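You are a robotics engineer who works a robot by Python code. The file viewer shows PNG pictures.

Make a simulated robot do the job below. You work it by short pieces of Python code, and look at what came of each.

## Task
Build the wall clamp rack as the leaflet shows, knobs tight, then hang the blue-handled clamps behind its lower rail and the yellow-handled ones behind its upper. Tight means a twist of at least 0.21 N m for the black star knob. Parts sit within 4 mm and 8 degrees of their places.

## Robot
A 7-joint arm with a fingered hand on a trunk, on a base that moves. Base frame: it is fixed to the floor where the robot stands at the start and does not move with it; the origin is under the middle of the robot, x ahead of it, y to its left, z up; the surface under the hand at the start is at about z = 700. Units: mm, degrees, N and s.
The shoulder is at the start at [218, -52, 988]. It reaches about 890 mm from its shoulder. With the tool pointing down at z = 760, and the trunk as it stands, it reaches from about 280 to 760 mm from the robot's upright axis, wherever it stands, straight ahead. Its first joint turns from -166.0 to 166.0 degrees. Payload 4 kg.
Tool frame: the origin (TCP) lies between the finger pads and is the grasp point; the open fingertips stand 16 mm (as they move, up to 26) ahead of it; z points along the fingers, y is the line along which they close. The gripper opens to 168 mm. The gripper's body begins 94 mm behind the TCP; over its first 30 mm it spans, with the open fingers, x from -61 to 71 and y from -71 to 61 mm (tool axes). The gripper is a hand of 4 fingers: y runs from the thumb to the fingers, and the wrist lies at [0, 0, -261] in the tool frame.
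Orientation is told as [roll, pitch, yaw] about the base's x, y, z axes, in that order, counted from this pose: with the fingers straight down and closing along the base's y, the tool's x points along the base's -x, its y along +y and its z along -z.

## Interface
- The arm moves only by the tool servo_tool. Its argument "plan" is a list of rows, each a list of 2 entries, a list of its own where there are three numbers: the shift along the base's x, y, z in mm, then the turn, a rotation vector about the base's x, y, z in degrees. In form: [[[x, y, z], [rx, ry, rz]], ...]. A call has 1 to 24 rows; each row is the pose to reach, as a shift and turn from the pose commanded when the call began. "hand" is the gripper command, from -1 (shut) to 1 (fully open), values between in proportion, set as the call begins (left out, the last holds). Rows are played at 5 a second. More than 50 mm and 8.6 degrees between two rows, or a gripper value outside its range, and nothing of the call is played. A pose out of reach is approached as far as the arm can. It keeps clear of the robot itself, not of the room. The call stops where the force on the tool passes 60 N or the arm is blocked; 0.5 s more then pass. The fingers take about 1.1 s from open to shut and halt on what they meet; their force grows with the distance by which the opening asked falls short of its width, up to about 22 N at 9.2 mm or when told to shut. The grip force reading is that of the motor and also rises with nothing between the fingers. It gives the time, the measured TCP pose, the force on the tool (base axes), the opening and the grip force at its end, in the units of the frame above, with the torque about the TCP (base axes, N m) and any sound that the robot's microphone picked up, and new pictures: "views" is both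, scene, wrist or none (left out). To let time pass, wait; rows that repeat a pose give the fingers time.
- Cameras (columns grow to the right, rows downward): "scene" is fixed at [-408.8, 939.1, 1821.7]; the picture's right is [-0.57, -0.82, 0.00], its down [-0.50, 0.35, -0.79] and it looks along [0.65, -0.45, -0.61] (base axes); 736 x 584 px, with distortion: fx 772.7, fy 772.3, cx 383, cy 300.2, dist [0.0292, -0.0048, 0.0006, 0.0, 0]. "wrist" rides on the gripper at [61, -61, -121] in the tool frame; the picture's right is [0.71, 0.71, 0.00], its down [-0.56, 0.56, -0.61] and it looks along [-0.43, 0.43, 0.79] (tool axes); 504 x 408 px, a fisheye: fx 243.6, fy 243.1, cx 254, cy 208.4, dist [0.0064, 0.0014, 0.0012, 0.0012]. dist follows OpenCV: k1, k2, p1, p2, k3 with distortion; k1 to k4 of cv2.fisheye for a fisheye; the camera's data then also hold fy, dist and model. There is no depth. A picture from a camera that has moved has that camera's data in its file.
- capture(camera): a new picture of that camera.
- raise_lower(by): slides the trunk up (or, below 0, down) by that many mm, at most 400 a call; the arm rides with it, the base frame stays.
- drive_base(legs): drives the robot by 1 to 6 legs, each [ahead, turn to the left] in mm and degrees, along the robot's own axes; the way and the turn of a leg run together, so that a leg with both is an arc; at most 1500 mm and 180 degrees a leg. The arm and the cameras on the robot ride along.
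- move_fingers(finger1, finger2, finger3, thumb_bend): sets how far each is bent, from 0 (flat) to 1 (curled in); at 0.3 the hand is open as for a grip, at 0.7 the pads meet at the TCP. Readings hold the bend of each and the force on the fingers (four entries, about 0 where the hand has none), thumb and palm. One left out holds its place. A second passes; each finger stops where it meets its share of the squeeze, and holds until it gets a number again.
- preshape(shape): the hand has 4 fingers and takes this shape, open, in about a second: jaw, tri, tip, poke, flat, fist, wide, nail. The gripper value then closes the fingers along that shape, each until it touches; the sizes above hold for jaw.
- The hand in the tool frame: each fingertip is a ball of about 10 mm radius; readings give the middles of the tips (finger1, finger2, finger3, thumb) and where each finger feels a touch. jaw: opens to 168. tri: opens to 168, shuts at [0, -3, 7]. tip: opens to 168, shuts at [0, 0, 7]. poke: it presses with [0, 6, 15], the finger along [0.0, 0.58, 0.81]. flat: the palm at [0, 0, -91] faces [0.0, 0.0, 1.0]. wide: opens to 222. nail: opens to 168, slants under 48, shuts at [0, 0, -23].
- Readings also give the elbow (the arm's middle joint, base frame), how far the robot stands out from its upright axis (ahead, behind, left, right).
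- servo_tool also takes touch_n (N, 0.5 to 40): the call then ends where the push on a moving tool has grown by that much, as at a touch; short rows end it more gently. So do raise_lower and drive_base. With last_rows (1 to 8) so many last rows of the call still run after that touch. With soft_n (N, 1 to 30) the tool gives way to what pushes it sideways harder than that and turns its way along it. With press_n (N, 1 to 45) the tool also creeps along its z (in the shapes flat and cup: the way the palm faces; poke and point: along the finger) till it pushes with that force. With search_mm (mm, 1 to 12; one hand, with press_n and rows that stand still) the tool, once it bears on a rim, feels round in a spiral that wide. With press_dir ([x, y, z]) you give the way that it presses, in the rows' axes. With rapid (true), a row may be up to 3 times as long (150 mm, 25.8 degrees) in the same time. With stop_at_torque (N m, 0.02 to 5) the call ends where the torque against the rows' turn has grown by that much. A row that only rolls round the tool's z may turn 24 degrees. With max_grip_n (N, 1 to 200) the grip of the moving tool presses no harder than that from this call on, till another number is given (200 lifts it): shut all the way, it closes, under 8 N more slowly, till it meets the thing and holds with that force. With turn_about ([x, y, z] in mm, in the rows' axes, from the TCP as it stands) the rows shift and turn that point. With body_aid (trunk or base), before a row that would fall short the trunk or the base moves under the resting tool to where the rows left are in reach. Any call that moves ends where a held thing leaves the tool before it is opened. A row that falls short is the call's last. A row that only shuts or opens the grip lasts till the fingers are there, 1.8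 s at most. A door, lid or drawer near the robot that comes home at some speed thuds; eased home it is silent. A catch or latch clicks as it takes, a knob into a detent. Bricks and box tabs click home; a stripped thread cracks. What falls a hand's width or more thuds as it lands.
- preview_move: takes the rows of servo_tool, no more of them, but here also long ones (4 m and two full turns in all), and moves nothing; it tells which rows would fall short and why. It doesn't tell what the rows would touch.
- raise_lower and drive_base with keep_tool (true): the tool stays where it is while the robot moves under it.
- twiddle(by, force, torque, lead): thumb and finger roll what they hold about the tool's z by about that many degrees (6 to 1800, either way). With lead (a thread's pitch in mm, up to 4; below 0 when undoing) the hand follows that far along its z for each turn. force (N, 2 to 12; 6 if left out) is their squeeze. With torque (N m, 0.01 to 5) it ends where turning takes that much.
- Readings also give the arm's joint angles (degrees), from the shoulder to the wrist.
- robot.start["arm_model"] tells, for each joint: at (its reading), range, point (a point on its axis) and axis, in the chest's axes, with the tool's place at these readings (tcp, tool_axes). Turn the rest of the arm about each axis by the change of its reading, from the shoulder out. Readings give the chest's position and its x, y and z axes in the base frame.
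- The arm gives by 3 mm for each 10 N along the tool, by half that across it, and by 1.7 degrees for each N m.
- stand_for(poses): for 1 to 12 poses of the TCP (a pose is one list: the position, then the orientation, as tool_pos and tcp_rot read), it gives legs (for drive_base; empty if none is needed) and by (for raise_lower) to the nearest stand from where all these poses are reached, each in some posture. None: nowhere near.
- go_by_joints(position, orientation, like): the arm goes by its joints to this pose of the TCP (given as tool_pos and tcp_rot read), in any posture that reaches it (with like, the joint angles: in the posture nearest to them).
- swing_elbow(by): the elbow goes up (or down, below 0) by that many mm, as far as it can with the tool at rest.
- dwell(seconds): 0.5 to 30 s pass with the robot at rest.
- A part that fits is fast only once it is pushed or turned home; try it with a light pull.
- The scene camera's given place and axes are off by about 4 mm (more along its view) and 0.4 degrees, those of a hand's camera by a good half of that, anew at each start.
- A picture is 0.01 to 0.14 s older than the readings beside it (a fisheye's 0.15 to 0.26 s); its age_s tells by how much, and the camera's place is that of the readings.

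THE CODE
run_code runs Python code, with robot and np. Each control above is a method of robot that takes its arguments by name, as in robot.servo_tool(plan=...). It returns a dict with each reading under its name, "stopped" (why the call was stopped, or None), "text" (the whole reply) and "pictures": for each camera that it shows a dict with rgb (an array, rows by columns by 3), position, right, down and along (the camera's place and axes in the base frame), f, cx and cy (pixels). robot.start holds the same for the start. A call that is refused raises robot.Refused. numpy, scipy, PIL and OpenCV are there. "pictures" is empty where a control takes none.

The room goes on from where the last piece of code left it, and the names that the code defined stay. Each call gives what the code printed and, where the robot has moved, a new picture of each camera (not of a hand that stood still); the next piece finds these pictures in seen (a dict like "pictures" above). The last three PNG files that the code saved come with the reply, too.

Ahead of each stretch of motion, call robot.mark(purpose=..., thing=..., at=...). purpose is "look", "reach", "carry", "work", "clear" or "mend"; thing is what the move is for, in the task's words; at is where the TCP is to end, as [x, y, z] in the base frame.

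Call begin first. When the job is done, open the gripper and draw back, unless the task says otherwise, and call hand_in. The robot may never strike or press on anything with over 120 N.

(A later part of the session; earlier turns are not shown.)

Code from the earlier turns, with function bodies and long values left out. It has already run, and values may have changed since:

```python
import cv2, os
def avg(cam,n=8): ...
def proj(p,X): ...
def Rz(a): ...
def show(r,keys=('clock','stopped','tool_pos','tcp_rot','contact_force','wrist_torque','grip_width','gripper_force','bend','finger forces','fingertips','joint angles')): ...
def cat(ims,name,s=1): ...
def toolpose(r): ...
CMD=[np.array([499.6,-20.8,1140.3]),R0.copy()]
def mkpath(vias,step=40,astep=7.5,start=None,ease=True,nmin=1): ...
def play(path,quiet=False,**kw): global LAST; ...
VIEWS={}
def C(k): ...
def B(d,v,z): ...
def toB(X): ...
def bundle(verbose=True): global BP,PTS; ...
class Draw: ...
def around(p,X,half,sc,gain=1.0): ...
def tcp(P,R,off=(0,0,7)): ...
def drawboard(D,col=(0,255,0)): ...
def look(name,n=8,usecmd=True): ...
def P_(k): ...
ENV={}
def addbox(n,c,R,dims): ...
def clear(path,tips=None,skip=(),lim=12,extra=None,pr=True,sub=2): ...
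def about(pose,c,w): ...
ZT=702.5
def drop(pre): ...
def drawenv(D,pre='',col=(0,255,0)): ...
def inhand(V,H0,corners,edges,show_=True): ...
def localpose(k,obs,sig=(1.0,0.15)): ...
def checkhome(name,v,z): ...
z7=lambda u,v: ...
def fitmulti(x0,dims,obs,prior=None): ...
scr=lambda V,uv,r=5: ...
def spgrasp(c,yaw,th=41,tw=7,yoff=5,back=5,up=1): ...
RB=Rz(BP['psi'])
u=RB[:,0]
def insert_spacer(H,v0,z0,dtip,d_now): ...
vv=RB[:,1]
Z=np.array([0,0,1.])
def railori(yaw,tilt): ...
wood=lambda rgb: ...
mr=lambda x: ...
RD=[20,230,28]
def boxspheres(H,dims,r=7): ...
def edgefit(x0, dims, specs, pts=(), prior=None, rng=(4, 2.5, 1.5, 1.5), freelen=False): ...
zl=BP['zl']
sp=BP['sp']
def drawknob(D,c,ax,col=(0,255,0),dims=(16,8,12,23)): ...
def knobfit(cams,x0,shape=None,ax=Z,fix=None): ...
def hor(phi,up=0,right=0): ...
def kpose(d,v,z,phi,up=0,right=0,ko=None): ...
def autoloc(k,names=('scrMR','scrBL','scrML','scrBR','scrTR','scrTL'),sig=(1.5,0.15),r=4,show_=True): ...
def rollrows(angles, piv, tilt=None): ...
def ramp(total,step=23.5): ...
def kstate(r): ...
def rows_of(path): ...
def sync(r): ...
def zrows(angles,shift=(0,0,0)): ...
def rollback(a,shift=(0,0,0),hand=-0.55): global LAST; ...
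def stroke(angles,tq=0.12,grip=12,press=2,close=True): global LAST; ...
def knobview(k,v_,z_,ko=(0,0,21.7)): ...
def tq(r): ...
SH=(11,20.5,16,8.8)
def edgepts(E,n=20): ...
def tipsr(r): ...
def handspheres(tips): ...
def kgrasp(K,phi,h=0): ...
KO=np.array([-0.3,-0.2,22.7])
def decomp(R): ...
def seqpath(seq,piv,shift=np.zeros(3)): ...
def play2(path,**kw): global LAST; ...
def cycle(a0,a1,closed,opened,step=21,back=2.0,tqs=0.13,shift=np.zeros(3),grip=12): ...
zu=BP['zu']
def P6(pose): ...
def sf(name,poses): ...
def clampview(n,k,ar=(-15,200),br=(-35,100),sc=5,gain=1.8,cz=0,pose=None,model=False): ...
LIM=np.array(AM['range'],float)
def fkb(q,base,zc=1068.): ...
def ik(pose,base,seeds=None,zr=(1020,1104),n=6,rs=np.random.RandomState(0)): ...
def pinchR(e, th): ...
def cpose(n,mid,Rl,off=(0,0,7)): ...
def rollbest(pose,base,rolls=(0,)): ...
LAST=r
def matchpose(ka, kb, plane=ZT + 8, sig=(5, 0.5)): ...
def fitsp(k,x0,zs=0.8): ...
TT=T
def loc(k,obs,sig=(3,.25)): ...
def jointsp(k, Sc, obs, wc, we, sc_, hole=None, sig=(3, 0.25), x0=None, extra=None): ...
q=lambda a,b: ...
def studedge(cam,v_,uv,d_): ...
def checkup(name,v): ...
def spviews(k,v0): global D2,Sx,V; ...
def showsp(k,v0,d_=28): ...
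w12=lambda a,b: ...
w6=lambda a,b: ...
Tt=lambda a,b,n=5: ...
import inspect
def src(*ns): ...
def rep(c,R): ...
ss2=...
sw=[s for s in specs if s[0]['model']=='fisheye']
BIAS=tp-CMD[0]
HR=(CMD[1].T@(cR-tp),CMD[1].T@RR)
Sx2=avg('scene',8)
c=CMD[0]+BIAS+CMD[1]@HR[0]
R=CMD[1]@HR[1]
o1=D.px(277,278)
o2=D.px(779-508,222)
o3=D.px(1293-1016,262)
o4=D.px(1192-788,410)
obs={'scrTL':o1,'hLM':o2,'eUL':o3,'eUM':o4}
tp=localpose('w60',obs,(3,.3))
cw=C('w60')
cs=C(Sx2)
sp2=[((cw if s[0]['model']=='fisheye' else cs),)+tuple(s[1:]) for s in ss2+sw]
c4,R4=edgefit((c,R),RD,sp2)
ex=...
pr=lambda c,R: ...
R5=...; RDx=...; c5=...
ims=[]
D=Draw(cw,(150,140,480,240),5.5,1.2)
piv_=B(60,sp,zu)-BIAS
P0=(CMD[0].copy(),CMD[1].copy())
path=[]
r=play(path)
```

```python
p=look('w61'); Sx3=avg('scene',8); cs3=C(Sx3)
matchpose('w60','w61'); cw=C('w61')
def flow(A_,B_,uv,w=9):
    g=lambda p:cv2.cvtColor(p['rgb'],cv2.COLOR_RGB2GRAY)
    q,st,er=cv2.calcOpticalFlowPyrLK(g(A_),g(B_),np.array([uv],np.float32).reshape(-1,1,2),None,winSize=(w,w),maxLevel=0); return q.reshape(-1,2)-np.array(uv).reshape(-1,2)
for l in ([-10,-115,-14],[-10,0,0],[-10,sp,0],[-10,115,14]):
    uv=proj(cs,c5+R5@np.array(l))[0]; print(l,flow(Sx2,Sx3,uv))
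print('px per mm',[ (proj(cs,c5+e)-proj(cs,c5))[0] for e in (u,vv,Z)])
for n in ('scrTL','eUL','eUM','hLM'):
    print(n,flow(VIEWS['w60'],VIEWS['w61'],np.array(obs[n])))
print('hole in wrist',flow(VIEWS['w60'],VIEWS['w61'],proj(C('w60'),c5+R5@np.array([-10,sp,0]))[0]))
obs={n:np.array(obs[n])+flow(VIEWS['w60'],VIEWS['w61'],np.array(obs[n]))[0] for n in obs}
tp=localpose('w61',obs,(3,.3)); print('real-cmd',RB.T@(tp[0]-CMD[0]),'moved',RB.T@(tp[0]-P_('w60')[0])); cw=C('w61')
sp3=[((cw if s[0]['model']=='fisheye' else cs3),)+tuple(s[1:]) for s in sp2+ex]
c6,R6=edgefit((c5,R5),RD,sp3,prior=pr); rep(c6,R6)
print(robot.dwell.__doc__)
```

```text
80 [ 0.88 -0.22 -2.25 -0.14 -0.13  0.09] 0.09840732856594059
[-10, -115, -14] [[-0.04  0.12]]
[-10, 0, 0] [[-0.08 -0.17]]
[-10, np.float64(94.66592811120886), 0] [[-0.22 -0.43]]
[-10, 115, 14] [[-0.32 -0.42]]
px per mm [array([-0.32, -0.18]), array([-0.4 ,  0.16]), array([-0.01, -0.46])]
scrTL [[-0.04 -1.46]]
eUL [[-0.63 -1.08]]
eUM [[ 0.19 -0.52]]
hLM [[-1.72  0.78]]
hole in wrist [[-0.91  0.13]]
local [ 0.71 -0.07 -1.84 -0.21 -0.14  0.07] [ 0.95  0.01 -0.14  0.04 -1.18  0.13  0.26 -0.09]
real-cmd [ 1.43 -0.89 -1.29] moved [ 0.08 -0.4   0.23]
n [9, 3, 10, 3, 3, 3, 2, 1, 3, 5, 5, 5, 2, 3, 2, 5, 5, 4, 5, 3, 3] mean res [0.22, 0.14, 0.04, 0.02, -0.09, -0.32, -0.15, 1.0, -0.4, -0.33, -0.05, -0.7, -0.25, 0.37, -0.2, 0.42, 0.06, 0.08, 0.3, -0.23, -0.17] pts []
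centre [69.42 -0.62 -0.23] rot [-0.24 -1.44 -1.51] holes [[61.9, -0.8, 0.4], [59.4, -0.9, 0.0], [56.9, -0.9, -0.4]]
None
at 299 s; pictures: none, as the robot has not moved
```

```python
P0=(CMD[0].copy(),CMD[1].copy())
robot.mark(purpose='carry',thing='upper rail onto the upper studs',at=[float(x) for x in P0[0]+u*6])
r=play([(P0[0]-u*2.6,P0[1])]*2,quiet=True); print(r['contact_force'],r['wrist_torque'],r['joint angles'])
piv_=B(60,0,zu)-BIAS
path=[]
for dd,yw in ((-1,0),(0.5,0),(2,0.2),(4,0.5),(6,0.8)):
    p_,R_=about(P0,piv_,Z*yw); path.append((p_+u*dd,R_))
r=play(path,touch_n=5)
print('rail',toB(CMD[0]+BIAS+CMD[1]@HR[0])-[0,0,zu],'F',RB.T@np.array(r['contact_force']))
```

```text
[-0.7, 0.9, -0.4] [-0.07, 0.02, -0.02] [-22.7, 13.5, 16.8, 64.5, 28.2, 90.1, -69.3]
clock=301.4; stopped=None; tool_pos=[761.6, 180.1, 1128.9]; tcp_rot=[6.4, -5.5, -39.3]; contact_force=[-0.4, 0.5, -2.8]; wrist_torque=[0.0, 0.04, -0.03]; grip_width=29.0; gripper_force=13.9; bend=[0.64, 0.63, 0.63, 0.64]; finger forces=[13.1, 13.4, 16.3, 0.0, 17.3, 0.1]; fingertips=[[22.4, -0.7, 5.9], [0.5, 23.7, 5.5], [-23.5, -0.6, 5.2], [0.0, -21.6, 6.1]]; joint angles=[-22.7, 15.0, 18.7, 61.9, 20.8, 91.1, -64.2]
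  err [ 2.63 -0.56 -0.48] [0.15 0.36 0.32]
rail [62.52  0.49 -1.12] F [-0.34  0.54 -2.8 ]
at 301 s; pictures: scene, wrist
```

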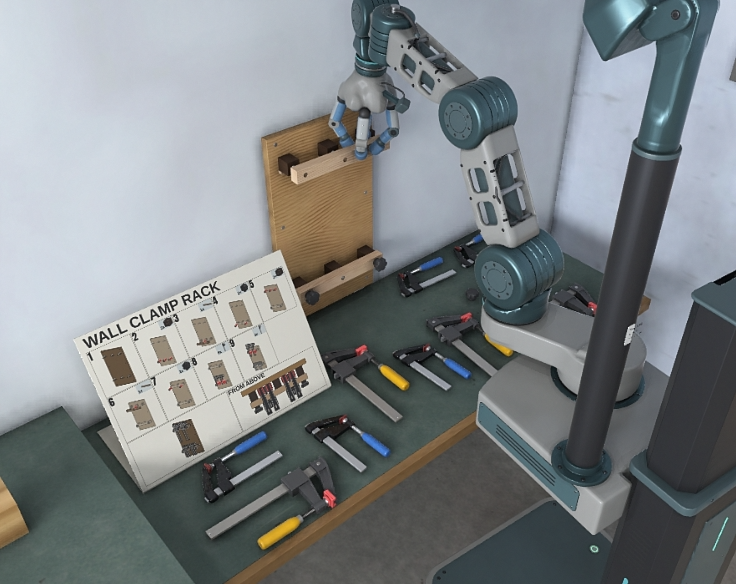

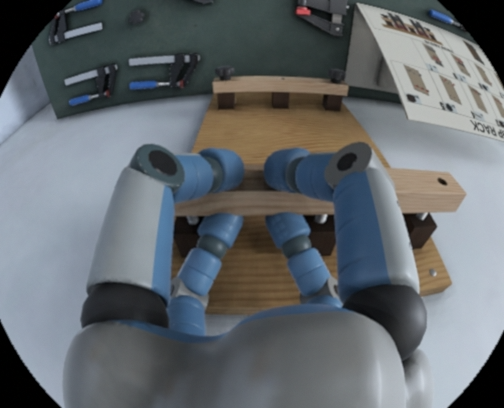

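```python
P0=(CMD[0].copy(),CMD[1].copy()); piv_=B(62.5,0,zu)-BIAS
path=[]
for dd,pt,dz in ((3,0.2,-0.6),(6.5,0.6,-0.8),(10.5,1.1,-0.8),(14.5,1.6,-0.8),(17.5,1.8,-0.8),(19.5,1.8,-0.8),(21,1.8,-0.8),(22.5,1.8,-0.8)):
    p_,R_=about(P0,piv_,-vv*pt); path.append((p_+u*dd+Z*dz,R_))
robot.mark(purpose='carry',thing='upper rail onto the upper studs',at=[float(x) for x in path[-2][0]])
r=play(path,touch_n=7)
print('rail',toB(CMD[0]+BIAS+CMD[1]@HR[0])-[0,0,zu],'F',RB.T@np.array(r['contact_force']))
p=look('w62'); Sx4=avg('scene',8); cs=C(Sx4)
c=B(42,0,zu)
D=around(cs,c,70,10,1.2); D.box3(c,RB,RD); D.save('b.png')
D=Draw(C('w62'),(130,130,490,300),5,1.4); D.save('a.png')
```

```text
clock=303.5; stopped=None; tool_pos=[782.3, 181.9, 1128.4]; tcp_rot=[7.8, -6.7, -39.3]; contact_force=[-4.5, -0.5, -3.3]; wrist_torque=[-0.08, 0.18, 0.02]; grip_width=29.1; gripper_force=13.2; bend=[0.64, 0.63, 0.63, 0.64]; finger forces=[15.2, 12.8, 16.0, 0.0, 19.1, 0.0]; fingertips=[[21.9, -0.3, 5.5], [0.5, 23.7, 5.5], [-23.5, -0.6, 5.2], [0.0, -21.6, 6.1]]; joint angles=[-20.7, 11.7, 22.2, 57.1, 24.6, 90.5, -66.7]
  err [ 1.31 -1.27 -0.13] [0.25 0.33 0.48]
rail [39.98  0.49 -1.92] F [-4.53  0.01 -3.3 ]
at 304 s; pictures: scene, wrist, b.png, a.png
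```

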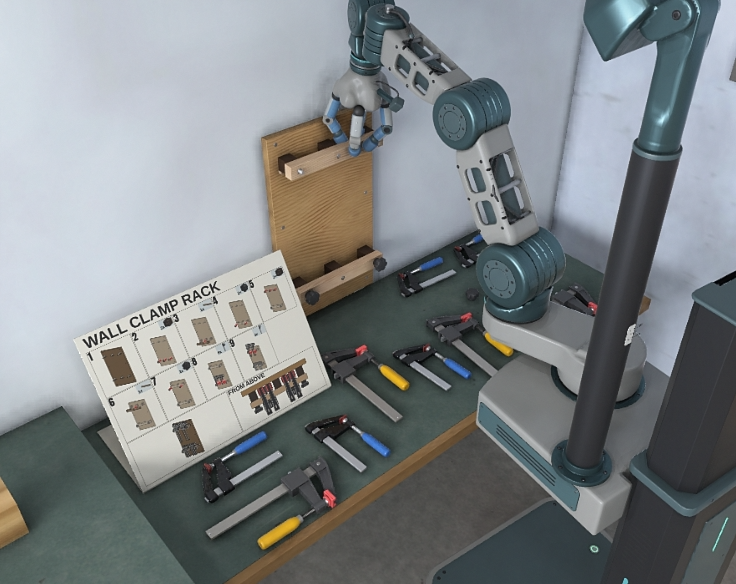

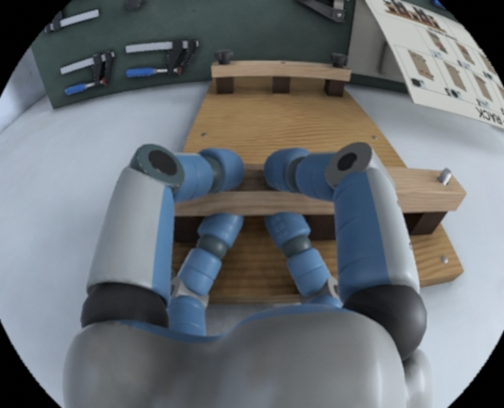

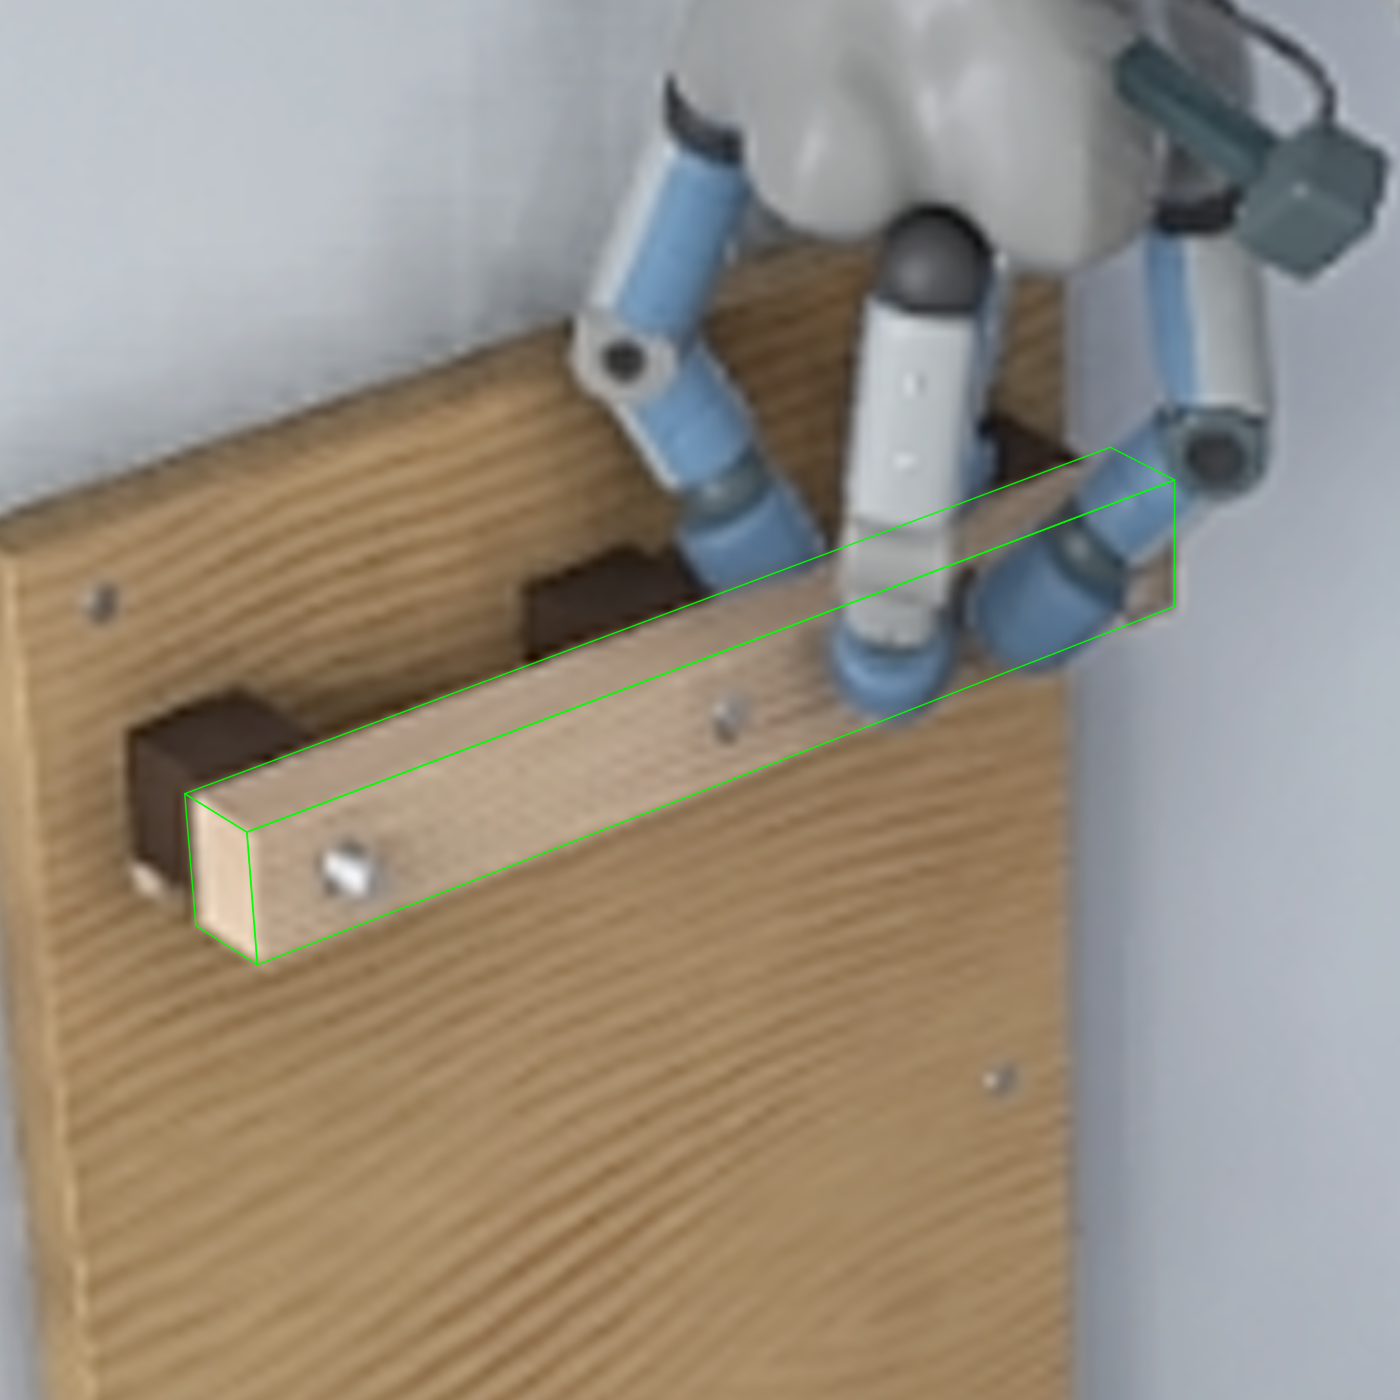

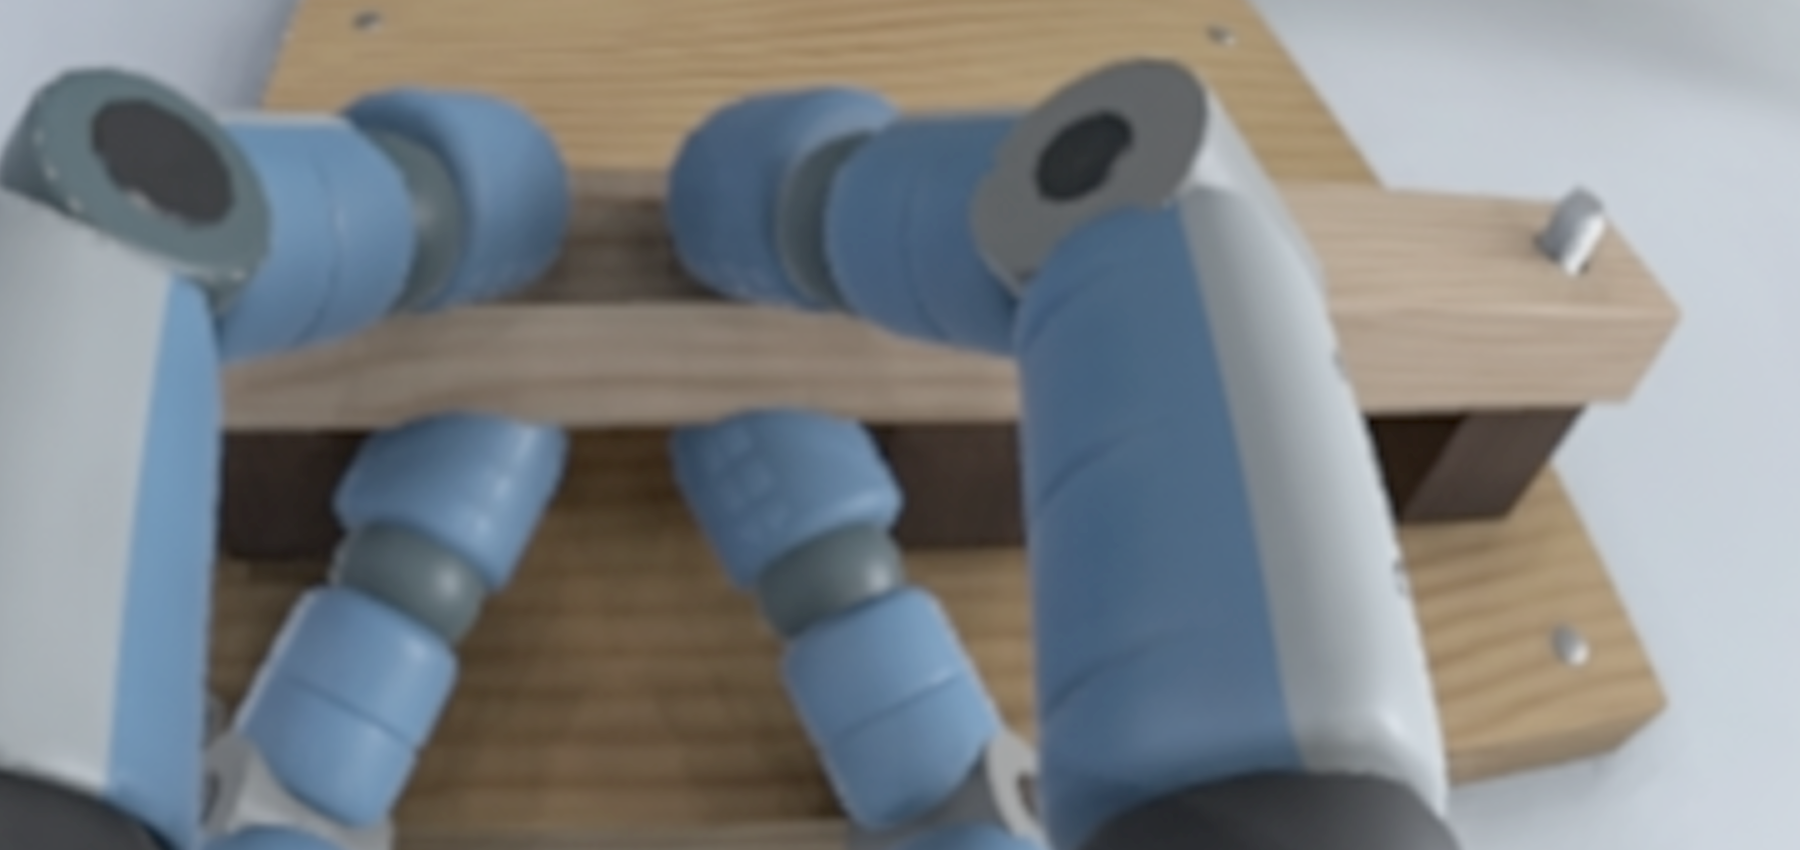

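```python
addbox('RU',B(42,0,zu),RB,RD)
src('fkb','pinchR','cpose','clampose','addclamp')
print(LIM); print(list(TT.keys()) if isinstance(TT,dict) else type(TT))
print(robot.start['text'][:1500])
print(LAST['text'])
```

```text
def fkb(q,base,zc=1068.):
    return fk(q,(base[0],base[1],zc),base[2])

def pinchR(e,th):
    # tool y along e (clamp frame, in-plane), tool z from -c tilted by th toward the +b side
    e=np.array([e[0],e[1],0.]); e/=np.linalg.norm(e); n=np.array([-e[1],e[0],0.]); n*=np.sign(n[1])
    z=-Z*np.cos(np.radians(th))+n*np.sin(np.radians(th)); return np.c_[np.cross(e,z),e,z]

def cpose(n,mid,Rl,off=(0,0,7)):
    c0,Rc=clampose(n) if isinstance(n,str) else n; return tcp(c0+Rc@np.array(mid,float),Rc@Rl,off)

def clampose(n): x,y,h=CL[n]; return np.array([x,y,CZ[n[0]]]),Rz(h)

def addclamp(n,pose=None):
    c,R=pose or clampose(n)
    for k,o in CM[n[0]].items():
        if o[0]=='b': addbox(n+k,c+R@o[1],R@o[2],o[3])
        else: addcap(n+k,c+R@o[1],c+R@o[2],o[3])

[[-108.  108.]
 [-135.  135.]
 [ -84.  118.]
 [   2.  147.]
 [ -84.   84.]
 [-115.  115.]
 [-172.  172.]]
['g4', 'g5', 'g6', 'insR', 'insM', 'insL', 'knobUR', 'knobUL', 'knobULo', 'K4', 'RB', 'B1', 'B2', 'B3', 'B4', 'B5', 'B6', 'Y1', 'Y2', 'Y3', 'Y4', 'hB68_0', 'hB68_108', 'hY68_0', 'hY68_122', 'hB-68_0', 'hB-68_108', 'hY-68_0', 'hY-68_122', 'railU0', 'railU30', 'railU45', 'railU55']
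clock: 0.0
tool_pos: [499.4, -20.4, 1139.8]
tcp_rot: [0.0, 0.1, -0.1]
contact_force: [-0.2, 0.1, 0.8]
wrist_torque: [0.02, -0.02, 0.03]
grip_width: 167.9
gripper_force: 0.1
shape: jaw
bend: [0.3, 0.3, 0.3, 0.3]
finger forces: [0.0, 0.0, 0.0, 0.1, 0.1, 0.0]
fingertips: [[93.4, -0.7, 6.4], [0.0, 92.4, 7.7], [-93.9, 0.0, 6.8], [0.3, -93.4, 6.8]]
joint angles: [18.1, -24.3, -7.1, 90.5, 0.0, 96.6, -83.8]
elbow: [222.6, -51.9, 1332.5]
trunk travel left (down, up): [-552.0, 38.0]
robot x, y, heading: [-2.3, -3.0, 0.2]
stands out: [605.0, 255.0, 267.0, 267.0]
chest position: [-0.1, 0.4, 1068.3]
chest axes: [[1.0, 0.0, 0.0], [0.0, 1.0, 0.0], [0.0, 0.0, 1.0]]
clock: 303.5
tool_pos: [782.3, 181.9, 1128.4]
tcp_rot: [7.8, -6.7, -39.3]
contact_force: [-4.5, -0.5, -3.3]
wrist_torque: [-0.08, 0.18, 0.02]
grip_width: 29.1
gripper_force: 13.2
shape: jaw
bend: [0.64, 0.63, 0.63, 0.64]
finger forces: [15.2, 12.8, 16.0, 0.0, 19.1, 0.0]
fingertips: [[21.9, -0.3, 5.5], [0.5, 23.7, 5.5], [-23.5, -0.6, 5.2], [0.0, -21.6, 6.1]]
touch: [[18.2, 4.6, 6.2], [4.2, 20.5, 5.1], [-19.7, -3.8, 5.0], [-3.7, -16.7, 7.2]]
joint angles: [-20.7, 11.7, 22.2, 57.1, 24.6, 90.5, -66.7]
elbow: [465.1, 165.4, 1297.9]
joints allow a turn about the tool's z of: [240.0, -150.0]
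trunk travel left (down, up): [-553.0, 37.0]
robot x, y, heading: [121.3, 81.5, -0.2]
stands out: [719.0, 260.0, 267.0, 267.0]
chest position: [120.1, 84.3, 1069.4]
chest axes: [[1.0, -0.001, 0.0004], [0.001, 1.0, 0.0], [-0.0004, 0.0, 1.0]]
at 304 s; pictures: none, as the robot has not moved
```

```python
import time
t0=time.time()
T2={'kR':tcp(B(62,-sp,zu),hor(0),KO),'kL':tcp(B(62,sp,zu),hor(0),KO),'K3':kgrasp(np.array([664.9,-62.3,ZT]),0),'K4':kgrasp(np.array([460,-367,ZT]),0)}
def best_roll(pose,base,rolls=(-135,-45,45,135)):
    o=[ik((pose[0],pose[1]@Rz(a)),base,n=3) for a in rolls]; o=[x for x in o if x[0]==0]
    return max([x[1] for x in o]) if o else -1
def margin6(pose,base):
    # margin without the last joint
    best=-1
    for a in (-90,0,90,180):
        e,m,q=ik((pose[0],pose[1]@Rz(a)),base,n=3,zr=(1050,1100))
        if e==0: best=max(best,np.min(np.minimum(q[:6]-LIM[:6,0],LIM[:6,1]-q[:6])))
    return best
for base in [(121,82,0),(60,82,0),(0,82,0),(-50,82,0),(60,30,0),(0,0,0),(0,150,0),(30,82,6.5)]:
    print(base,{k:round(float(margin6(v_,base))) for k,v_ in T2.items()},round(time.time()-t0))
```

```text
(121, 82, 0) {'kR': 20, 'kL': 13, 'K3': 52, 'K4': 51} 3
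(60, 82, 0) {'kR': 29, 'kL': 24, 'K3': 57, 'K4': 62} 5
(0, 82, 0) {'kR': 42, 'kL': 28, 'K3': 63, 'K4': 59} 8
(-50, 82, 0) {'kR': 48, 'kL': 40, 'K3': 53, 'K4': 60} 10
(60, 30, 0) {'kR': 28, 'kL': 25, 'K3': 50, 'K4': 46} 13
(0, 0, 0) {'kR': 38, 'kL': 33, 'K3': 63, 'K4': 63} 15
(0, 150, 0) {'kR': 32, 'kL': 27, 'K3': 59, 'K4': 57} 17
(30, 82, 6.5) {'kR': 25, 'kL': 26, 'K3': 58, 'K4': 61} 20
at 304 s; pictures: none, as the robot has not moved
```

```python
t0=time.time()
keys=['B1','B2','B3','B4','B5','B6','Y1','Y2','Y3','Y4','hB68_0','hB68_108','hY68_0','hY68_122','hB-68_0','hB-68_108','hY-68_0','hY-68_122']
for k in keys: print(k,TT[k][0].round(0),TT[k][1][:,2].round(2),TT[k][1][:,1].round(2))
def m7(pose,base):
    o=[ik((pose[0],pose[1]@Rz(a)),base,n=4,zr=(1040,1104)) for a in (0,180)]; o=[x[1] for x in o if x[0]==0]
    return max(o) if o else -1
for base in [(121,82,0),(40,82,0),(0,82,0),(0,0,0),(40,30,0),(0,40,-10)]:
    print(base,{k:round(float(m7(TT[k],base))) for k in keys},round(time.time()-t0))
```

```text
B1 [758. -12. 719.] [ 0.71  0.02 -0.71] [ 0.03 -1.    0.  ]
B2 [ 777. -204.  719.] [ 0.7   0.1  -0.71] [ 0.14 -0.99  0.  ]
B3 [ 675. -229.  721.] [ 0.  0. -1.] [-0.04  1.    0.  ]
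B4 [526. 190. 719.] [ 0.08 -0.7  -0.71] [-0.99 -0.11  0.  ]
B5 [448. 458. 719.] [ 0.1  -0.7  -0.71] [-0.99 -0.15  0.  ]
B6 [483. 622. 719.] [ 0.7   0.09 -0.71] [ 0.13 -0.99  0.  ]
Y1 [593.  55. 721.] [-0.39 -0.42 -0.82] [-0.73  0.68  0.  ]
Y2 [625. 314. 722.] [ 0.  0. -1.] [-0.78  0.62  0.  ]
Y3 [ 518. -242.  721.] [-0.45  0.35 -0.82] [0.62 0.79 0.  ]
Y4 [404. 533. 721.] [-0.46  0.34 -0.82] [0.6 0.8 0. ]
hB68_0 [734. 287. 817.] [0.62 0.78 0.  ] [ 0.  0. -1.]
hB68_108 [734. 287. 925.] [0.62 0.78 0.  ] [ 0.  0. -1.]
hY68_0 [ 742.  289. 1150.] [ 0.31  0.86 -0.4 ] [-0.69 -0.08 -0.72]
hY68_122 [ 742.  289. 1272.] [ 0.31  0.86 -0.4 ] [-0.69 -0.08 -0.72]
hB-68_0 [749. 152. 817.] [0.62 0.78 0.  ] [ 0.  0. -1.]
hB-68_108 [749. 152. 925.] [0.62 0.78 0.  ] [ 0.  0. -1.]
hY-68_0 [ 758.  154. 1150.] [ 0.31  0.86 -0.4 ] [-0.69 -0.08 -0.72]
hY-68_122 [ 758.  154. 1272.] [ 0.31  0.86 -0.4 ] [-0.69 -0.08 -0.72]
(121, 82, 0) {'B1': 40, 'B2': 46, 'B3': 63, 'B4': 29, 'B5': 32, 'B6': 37, 'Y1': 54, 'Y2': 39, 'Y3': 44, 'Y4': 47, 'hB68_0': 18, 'hB68_108': 21, 'hY68_0': 29, 'hY68_122': 19, 'hB-68_0': 11, 'hB-68_108': 8, 'hY-68_0': 10, 'hY-68_122': -1} 8
(40, 82, 0) {'B1': 49, 'B2': 54, 'B3': 58, 'B4': 43, 'B5': -1, 'B6': 41, 'Y1': 46, 'Y2': 63, 'Y3': 27, 'Y4': 45, 'hB68_0': 25, 'hB68_108': 9, 'hY68_0': 23, 'hY68_122': 2, 'hB-68_0': 7, 'hB-68_108': 16, 'hY-68_0': 3, 'hY-68_122': -1} 16
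(0, 82, 0) {'B1': 49, 'B2': 50, 'B3': 48, 'B4': 38, 'B5': -1, 'B6': 43, 'Y1': 32, 'Y2': 61, 'Y3': -1, 'Y4': 41, 'hB68_0': 27, 'hB68_108': 25, 'hY68_0': 18, 'hY68_122': -1, 'hB-68_0': 15, 'hB-68_108': 13, 'hY-68_0': -1, 'hY-68_122': -1} 23
(0, 0, 0) {'B1': 52, 'B2': 56, 'B3': 57, 'B4': 32, 'B5': -1, 'B6': 39, 'Y1': -1, 'Y2': 59, 'Y3': 31, 'Y4': 33, 'hB68_0': 31, 'hB68_108': 38, 'hY68_0': 26, 'hY68_122': -1, 'hB-68_0': 21, 'hB-68_108': 26, 'hY-68_0': 7, 'hY-68_122': -1} 30
(40, 30, 0) {'B1': 52, 'B2': 55, 'B3': 62, 'B4': 41, 'B5': -1, 'B6': 40, 'Y1': 47, 'Y2': 59, 'Y3': 37, 'Y4': 41, 'hB68_0': 30, 'hB68_108': 25, 'hY68_0': 26, 'hY68_122': 11, 'hB-68_0': 18, 'hB-68_108': 13, 'hY-68_0': 10, 'hY-68_122': -1} 37
(0, 40, -10) {'B1': 53, 'B2': 54, 'B3': 53, 'B4': 34, 'B5': -1, 'B6': 40, 'Y1': -1, 'Y2': 62, 'Y3': 22, 'Y4': 37, 'hB68_0': 30, 'hB68_108': 34, 'hY68_0': 24, 'hY68_122': -1, 'hB-68_0': 16, 'hB-68_108': 19, 'hY-68_0': 0, 'hY-68_122': -1} 44
at 304 s; pictures: none, as the robot has not moved
```

```python
P0=(CMD[0].copy(),CMD[1].copy())
pth=[(P0[0]-u*1.5+Z*0.5,P0[1]),(P0[0]-u*2.0+Z*2,P0[1]),(P0[0]-u*2.5+Z*10,P0[1]),(P0[0]-u*3+Z*24,P0[1]),(P0[0]-u*12+Z*40,P0[1])]
real=[(p+np.array([1.5,-.5,-1.5]),R) for p,R in pth]
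clear(real[:1],skip=('RU',)); clear(real,tips=tipsr(29)); clear(real,tips=tipsr(31))
for ks in (['w59','w60','w61'],['w57','w58']):
    for n,x0 in (('K3',[664.9,-62.3]),('K4',[460,-367])):
        cams=[C(k) for k in ks if 20<proj(C(k),[*x0,ZT])[0][0]<484 and 12<proj(C(k),[*x0,ZT])[0][1]<390]
        if cams: print(n,ks,len(cams),knobfit(cams,x0,shape=SH))
print(ENV['K3'],ENV['K4'])
for k in ('w56','w57','w58'): print(k,P_(k)[0],proj(C(k),[[664.9,-62.3,ZT],[460,-367,ZT]]))
```

```text
clear {'board': (3.0, 'f2k', 0), 'SU1': (1.7, 'f3d', 0), 'SU2': (4.0, 'f2d', 0)}
clear {'board': (2.0, 'f2d', 0), 'studUR': (10.9, 'f4d', 0), 'SU1': (-2.0, 'f3d', 0), 'SU2': (0.6, 'f2d', 0), 'RU': (-2.3, 'f3t', np.float64(1.5))}
clear {'board': (1.0, 'f2d', 0), 'studUR': (10.2, 'f4d', 0), 'SU1': (-3.3, 'f3d', 0), 'SU2': (-0.7, 'f2d', 0), 'RU': (-0.9, 'f3t', np.float64(1.5))}
K3 ['w59', 'w60', 'w61'] 3 [667.3  -63.15]
K4 ['w57', 'w58'] 2 [ 446.83 -376.03]
('b', array([668. , -61. , 714.5]), array([[1., 0., 0.],
       [0., 1., 0.],
       [0., 0., 1.]]), array([16., 16., 12.])) ('c', array([ 460. , -367. ,  715.5]), array([ 460. , -367. ,  716.5]), 16)
w56 [ 783.64  322.93 1123.55] [[ 266.68 -305.82]
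 [ 176.07 -779.99]]
w57 [ 604.26 -349.68  780.43] [[ 417.62 -214.12]
 [ 103.7   140.54]]
w58 [ 602.83 -360.75  728.16] [[ 491.14 -299.12]
 [  75.61  169.51]]
at 304 s; pictures: none, as the robot has not moved
```

```python
robot.mark(purpose='clear',thing='upper rail',at=[float(x) for x in P0[0]-u*14+Z*42])
pth=[(P0[0]-u*1.5+Z*0.3,P0[1]),(P0[0]-u*1.8+Z*1.0,P0[1]),(P0[0]-u*2.2+Z*7,P0[1]),(P0[0]-u*2.5+Z*19,P0[1]),(P0[0]-u*5+Z*33,P0[1]),(P0[0]-u*14+Z*42,P0[1])]
r=play(pth,hand=-0.58)
Sx5=avg('scene',6); cs=C(Sx5); D=around(cs,B(42,0,zu),70,8,1.2); D.box3(B(42,0,zu),RB,RD); D.save('b.png')
print(decomp(CMD[1]))
```

```text
clock=305.2; stopped=None; tool_pos=[768.5, 182.9, 1171.6]; tcp_rot=[8.0, -6.9, -39.4]; contact_force=[-0.4, -0.4, -0.7]; wrist_torque=[0.01, -0.02, 0.01]; grip_width=34.9; gripper_force=0.1; bend=[0.62, 0.62, 0.62, 0.62]; finger forces=[0.0, 0.0, 0.1, 0.1, 0.0, 0.1]; fingertips=[[27.1, -0.1, 5.4], [-0.2, 26.9, 6.0], [-26.8, -0.1, 6.8], [-0.1, -26.9, 6.2]]; joint angles=[-22.3, 17.2, 21.9, 48.6, 5.7, 99.0, -51.6]
  err [1.42 1.32 1.07] [0.28 0.05 0.4 ]
(np.float64(47.44941253542075), np.float64(79.44359895295378), np.float64(1.6390959097131492))
at 305 s; pictures: scene, wrist, b.png
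```

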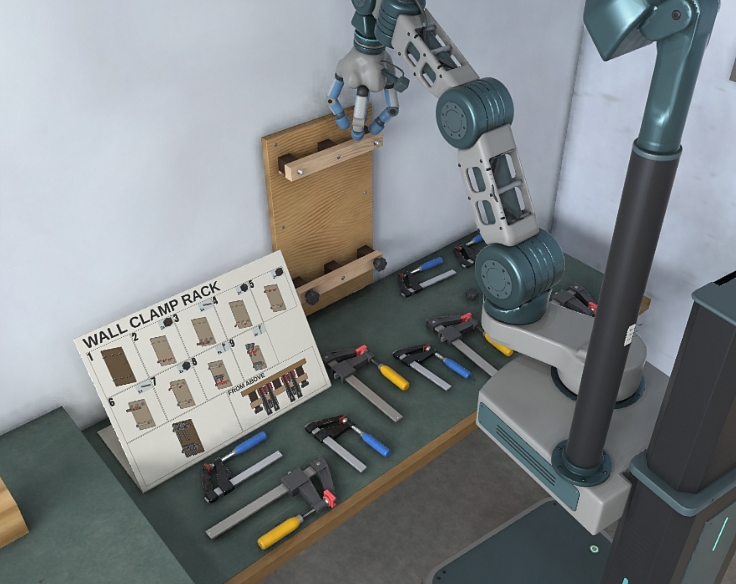

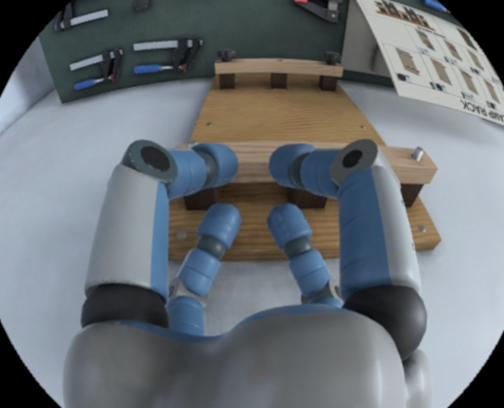

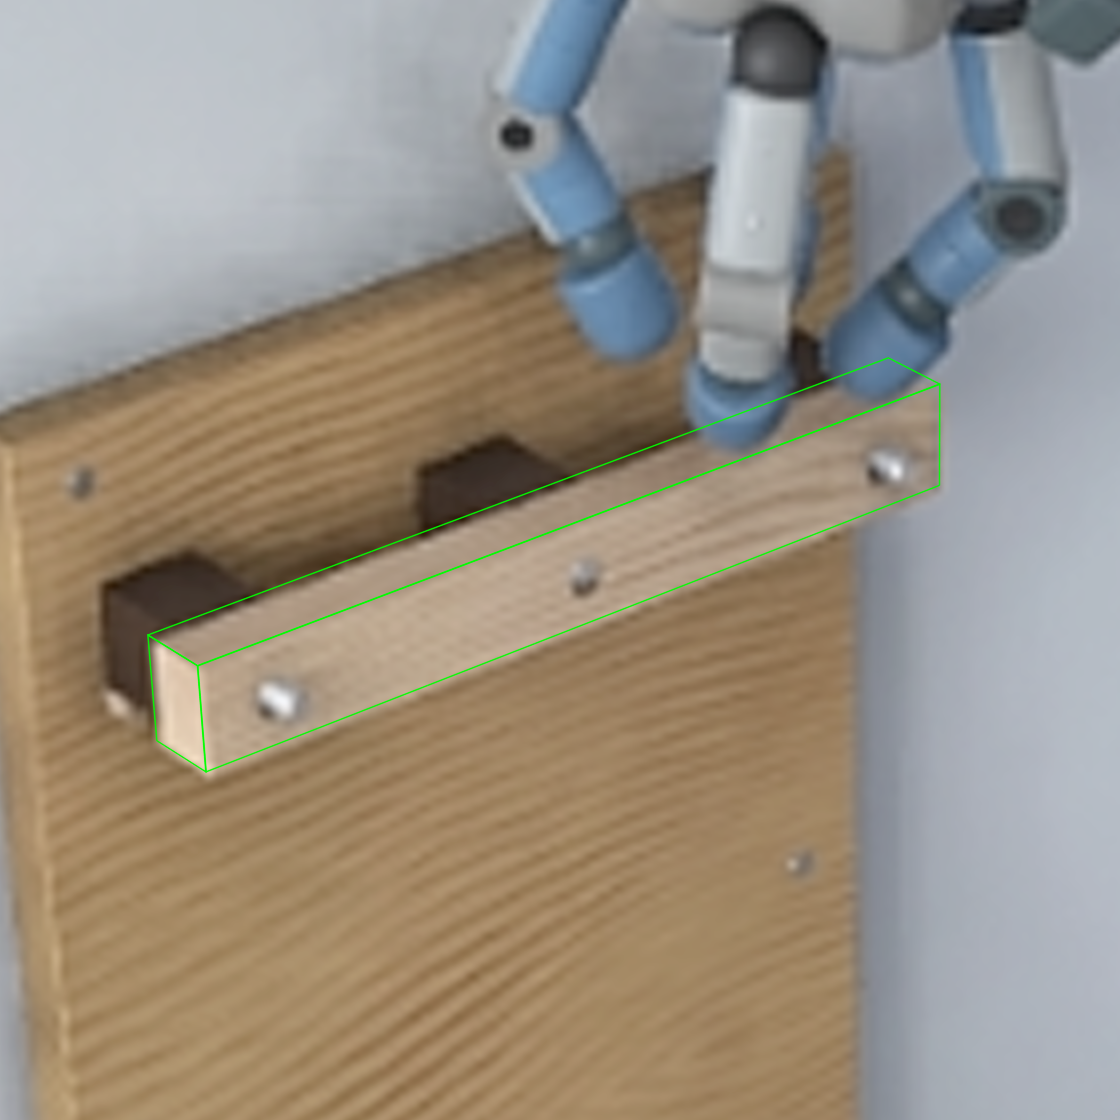

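```python
K3=np.array([667.3,-63.1,ZT])
robot.mark(purpose='reach',thing='black star knob (third)',at=[float(x) for x in kgrasp(K3,0)[0]])
r=robot.drive_base(legs=[[-130,0]]); LAST=r; show(r); print(r['robot x, y, heading'],r['chest position']); CMD[0],CMD[1]=toolpose(r)
BASE=(r['chest position'][0],r['chest position'][1],r['robot x, y, heading'][2])
q0=np.array(r['joint angles'])
for phi in (-90,-45,0,45,90):
    e,m,q=ik(kgrasp(K3,phi),BASE,seeds=[q0],n=0); e2,m2,q2=ik(tcp(B(62,-sp,zu),hor(phi),KO),BASE,seeds=[q],n=0); e3,m3,q3=ik(tcp(B(62,sp,zu),hor(phi),KO),BASE,seeds=[q],n=0)
    print(phi,q.round(),round(e2),q2.round(),round(e3),q3.round())
```

```text
clock=306.9; stopped=None; tool_pos=[639.5, 181.7, 1171.0]; tcp_rot=[7.9, -6.9, -39.4]; contact_force=[0.9, 0.3, 0.1]; wrist_torque=[0.01, 0.01, 0.0]; grip_width=35.5; gripper_force=0.0; bend=[0.62, 0.62, 0.62, 0.62]; finger forces=[0.1, 0.0, 0.0, 0.0, 0.0, 0.0]; fingertips=[[27.1, -0.1, 5.4], [-0.2, 26.9, 6.0], [-26.8, -0.1, 6.8], [-0.1, -26.9, 6.2]]; joint angles=[-22.2, 17.1, 22.0, 48.6, 5.8, 99.1, -51.7]
[-7.5, 81.6, -0.0] [-8.5, 85.6, 1068.3]
Traceback (most recent call last):
  File "code182", line 7, in <module>
    e,m,q=ik(kgrasp(K3,phi),BASE,seeds=[q0],n=0); e2,m2,q2=ik(tcp(B(62,-sp,zu),hor(phi),KO),BASE,seeds=[q],n=0); e3,m3,q3=ik(tcp(B(62,sp,zu),hor(phi),KO),BASE,seeds=[q],n=0)
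                                                           ~~^^^^^^^^^^^^^^^^^^^^^^^^^^^^^^^^^^^^^^^^^^^^^^^^^^
  File "code125", line 11, in ik
    so=least_squares(res,np.r_[np.clip(s_,LIM[:,0]+1,LIM[:,1]-1),np.mean(zr)],bounds=(np.r_[LIM[:,0],zr[0]],np.r_[LIM[:,1],zr[1]]),max_nfev=40)
                               ~~~~~~~^^^^^^^^^^^^^^^^^^^^^^^^^^
ValueError: operands could not be broadcast together with shapes (8,) (7,) (7,)
at 307 s; pictures: scene, wrist
```

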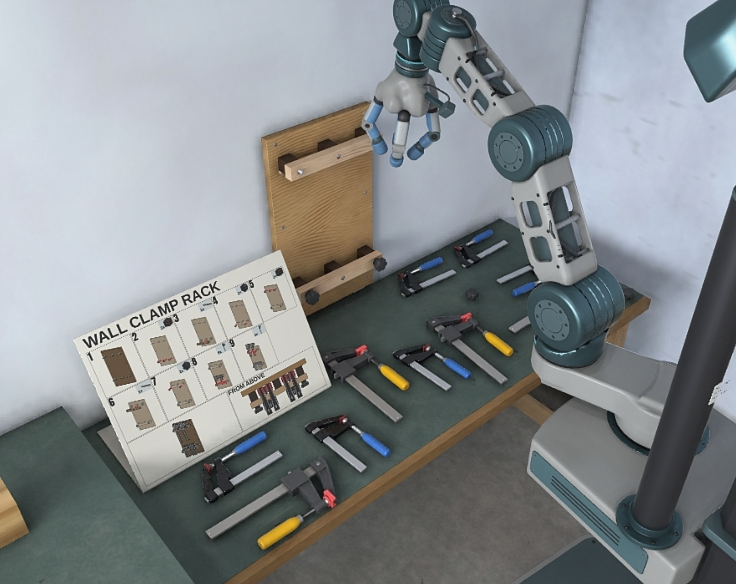

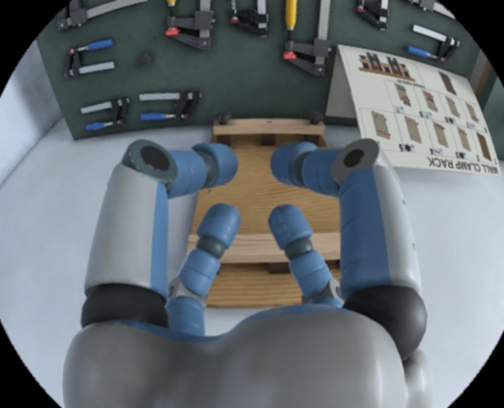

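```python
p=look('w63'); Sy=avg('scene',8)
for phi in (-90,-45,0,45,90):
    e,m,q=ik(kgrasp(K3,phi),BASE,seeds=[q0],n=0); e2,m2,q2=ik(tcp(B(62,-sp,zu),hor(phi),KO),BASE,seeds=[q[:7]],n=0); e3,m3,q3=ik(tcp(B(62,sp,zu),hor(phi),KO),BASE,seeds=[q[:7]],n=0)
    print(phi,q.round(),round(e2),q2.round(),round(e3),q3.round())
print(knobfit([C(Sy)],K3[:2],shape=SH))
for k in VIEWS:
    if int(''.join(ch for ch in k if ch.isdigit()) or 0)>=22 and 'cmd' in VIEWS[k]:
        ph=decomp(VIEWS[k]['cmd'][1]); 
        if VIEWS[k]['cmd'][0][2]<900: print(k,toB(VIEWS[k]['cmd'][0]).round(),np.round(ph),VIEWS[k]['q'])
```

```text
-90 [  -4.   11.   85.   30.    6.   54. -160. 1020.] 0 [  27.  -56.   64.   56.   36.  -36. -128. 1080.] 0 [ -11.  -44.   59.   54.   61.  -20. -119. 1025.]
-45 [ -17.   28.   82.   36.    6.   51. -120. 1020.] 0 [  10.  -38.   50.   69.   35.  -35.  -84. 1038.] 0 [ -28.  -24.   49.   68.   61.  -24.  -71. 1020.]
0 [ -25.   39.   82.   37.    6.   51.  -77. 1020.] 0 [   2.  -30.   44.   73.   33.  -34.  -40. 1024.] 0 [ -53.   10.   41.   82.   53.  -32.  -26. 1027.]
45 [ -26.   40.   82.   37.    6.   51.  -33. 1020.] 0 [   1.  -28.   43.   74.   33.  -35.    4. 1024.] 0 [ -57.   16.   39.   83.   51.  -33.   17. 1025.]
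90 [ -26.   40.   82.   37.    6.   51.   12. 1020.] 0 [   1.  -28.   43.   74.   33.  -34.   49. 1022.] 0 [ -56.   15.   40.   82.   51.  -32.   62. 1025.]
[664.9  -62.64]
w22 [ 26.  90. 827.] [ 9. 41. 13.] [-43.1  24.6  52.7  87.3  -1.1  -8.3 -82. ]
w23 [280.  11. 880.] [30. 66. -0.] [-57.5  44.6  10.8 129.9   2.6  15.7 -55. ]
w24 [446.   5. 787.] [45. 78. -0.] [-87.8  84.6  21.3 139.8  -0.8   6.5 -48. ]
w25 [438.   4. 727.] [45. 78. -0.] [-91.3  88.2  36.4 132.9  -0.8  -1.7 -48.2]
w26 [ 83. -48. 833.] [45. 78.  0.] [-46.5  40.9  57.9  57.3  -0.2  52.7 -45.6]
w27 [ 45. -47. 833.] [50. 81.  4.] [-30.8  21.2  69.4  35.3  -0.2  66.1 -41. ]
w28 [ 45. -48. 832.] [47. 72.  1.] [-43.8  37.7  61.3  52.9  -0.7  47.6 -43.9]
code108:2: RuntimeWarning: invalid value encountered in arcsin
  z=RB.T@R[:,2]; right=np.degrees(np.arctan2(z[1],z[0])); up=-np.degrees(np.arcsin(z[2])); w=Rot.from_matrix(hor(0,up,right).T@R).as_rotvec(); return np.degrees(w[2]),up,right
numpy/linalg/_linalg.py:2431: RuntimeWarning: invalid value encountered in det
  r = _umath_linalg.det(a, signature=signature)
Traceback (most recent call last):
  File "code183", line 8, in <module>
    ph=decomp(VIEWS[k]['cmd'][1]);
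  File "code108", line 2, in decomp
    z=RB.T@R[:,2]; right=np.degrees(np.arctan2(z[1],z[0])); up=-np.degrees(np.arcsin(z[2])); w=Rot.from_matrix(hor(0,up,right).T@R).as_rotvec(); return np.degrees(w[2]),up,right
                                                                                               ~~~~~~~~~~~~~~~^^^^^^^^^^^^^^^^^^^^^
numpy.linalg.LinAlgError: SVD did not converge
at 307 s; pictures: none, as the robot has not moved
```

```python
K3=np.array([666,-62.8,ZT]); BIAS=np.zeros(3)
g=kgrasp(K3,-45); up_=(g[0]+Z*45,g[1])
mid=(np.array([650,30,960.]),hor(-10,87))
path=mkpath([mid,(g[0]+Z*110,g[1]),up_],step=45,astep=8); path+= [path[-1]]
clear(path,tips=tipsr(33),lim=30); print(len(path),robot.preview_move(plan=rows_of(path))['text'][:200])
robot.mark(purpose='reach',thing='black star knob (third)',at=[float(x) for x in g[0]])
r=play(path,hand=-0.45)
p=look('w64'); x=knobfit([C('w64')],K3[:2],shape=SH); print(x)
D=around(C('w64'),K3+Z*12,45,10,1.8); D.ring(np.r_[x,ZT+18.5],Z,16); D.ring(np.r_[x,ZT],Z,8.8); D.save('a.png')
```

```text
clear {'K3': (27.9, 'f3t', 13)}
15 every row is in reach
fingertips at the last pose, as now bent (base frame): [[649.0, -84.0, 764.0], [645.0, -46.0, 764.0], [682.0, -42.0, 763.0], [687.0, -79.0, 763.0]]
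clock=310.3; stopped=None; tool_pos=[666.9, -62.5, 770.2]; tcp_rot=[0.0, 0.2, 51.6]; contact_force=[0.8, 0.6, 0.1]; wrist_torque=[0.0, 0.0, -0.02]; grip_width=46.3; gripper_force=0.1; bend=[0.59, 0.59, 0.59, 0.59]; finger forces=[0.0, 0.1, 0.0, 0.0, 0.0, 0.0]; fingertips=[[32.6, -0.7, 6.9], [0.3, 31.8, 6.0], [-32.2, 0.3, 7.3], [-0.1, -32.6, 6.8]]; joint angles=[-40.4, 67.5, 90.1, 7.3, 1.6, 82.5, -170.4]
  err [ 0.9  0.3 -0.3] [-0.16  0.12  0.08]
[659.9  -63.31]
at 310 s; pictures: scene, wrist, a.png
```

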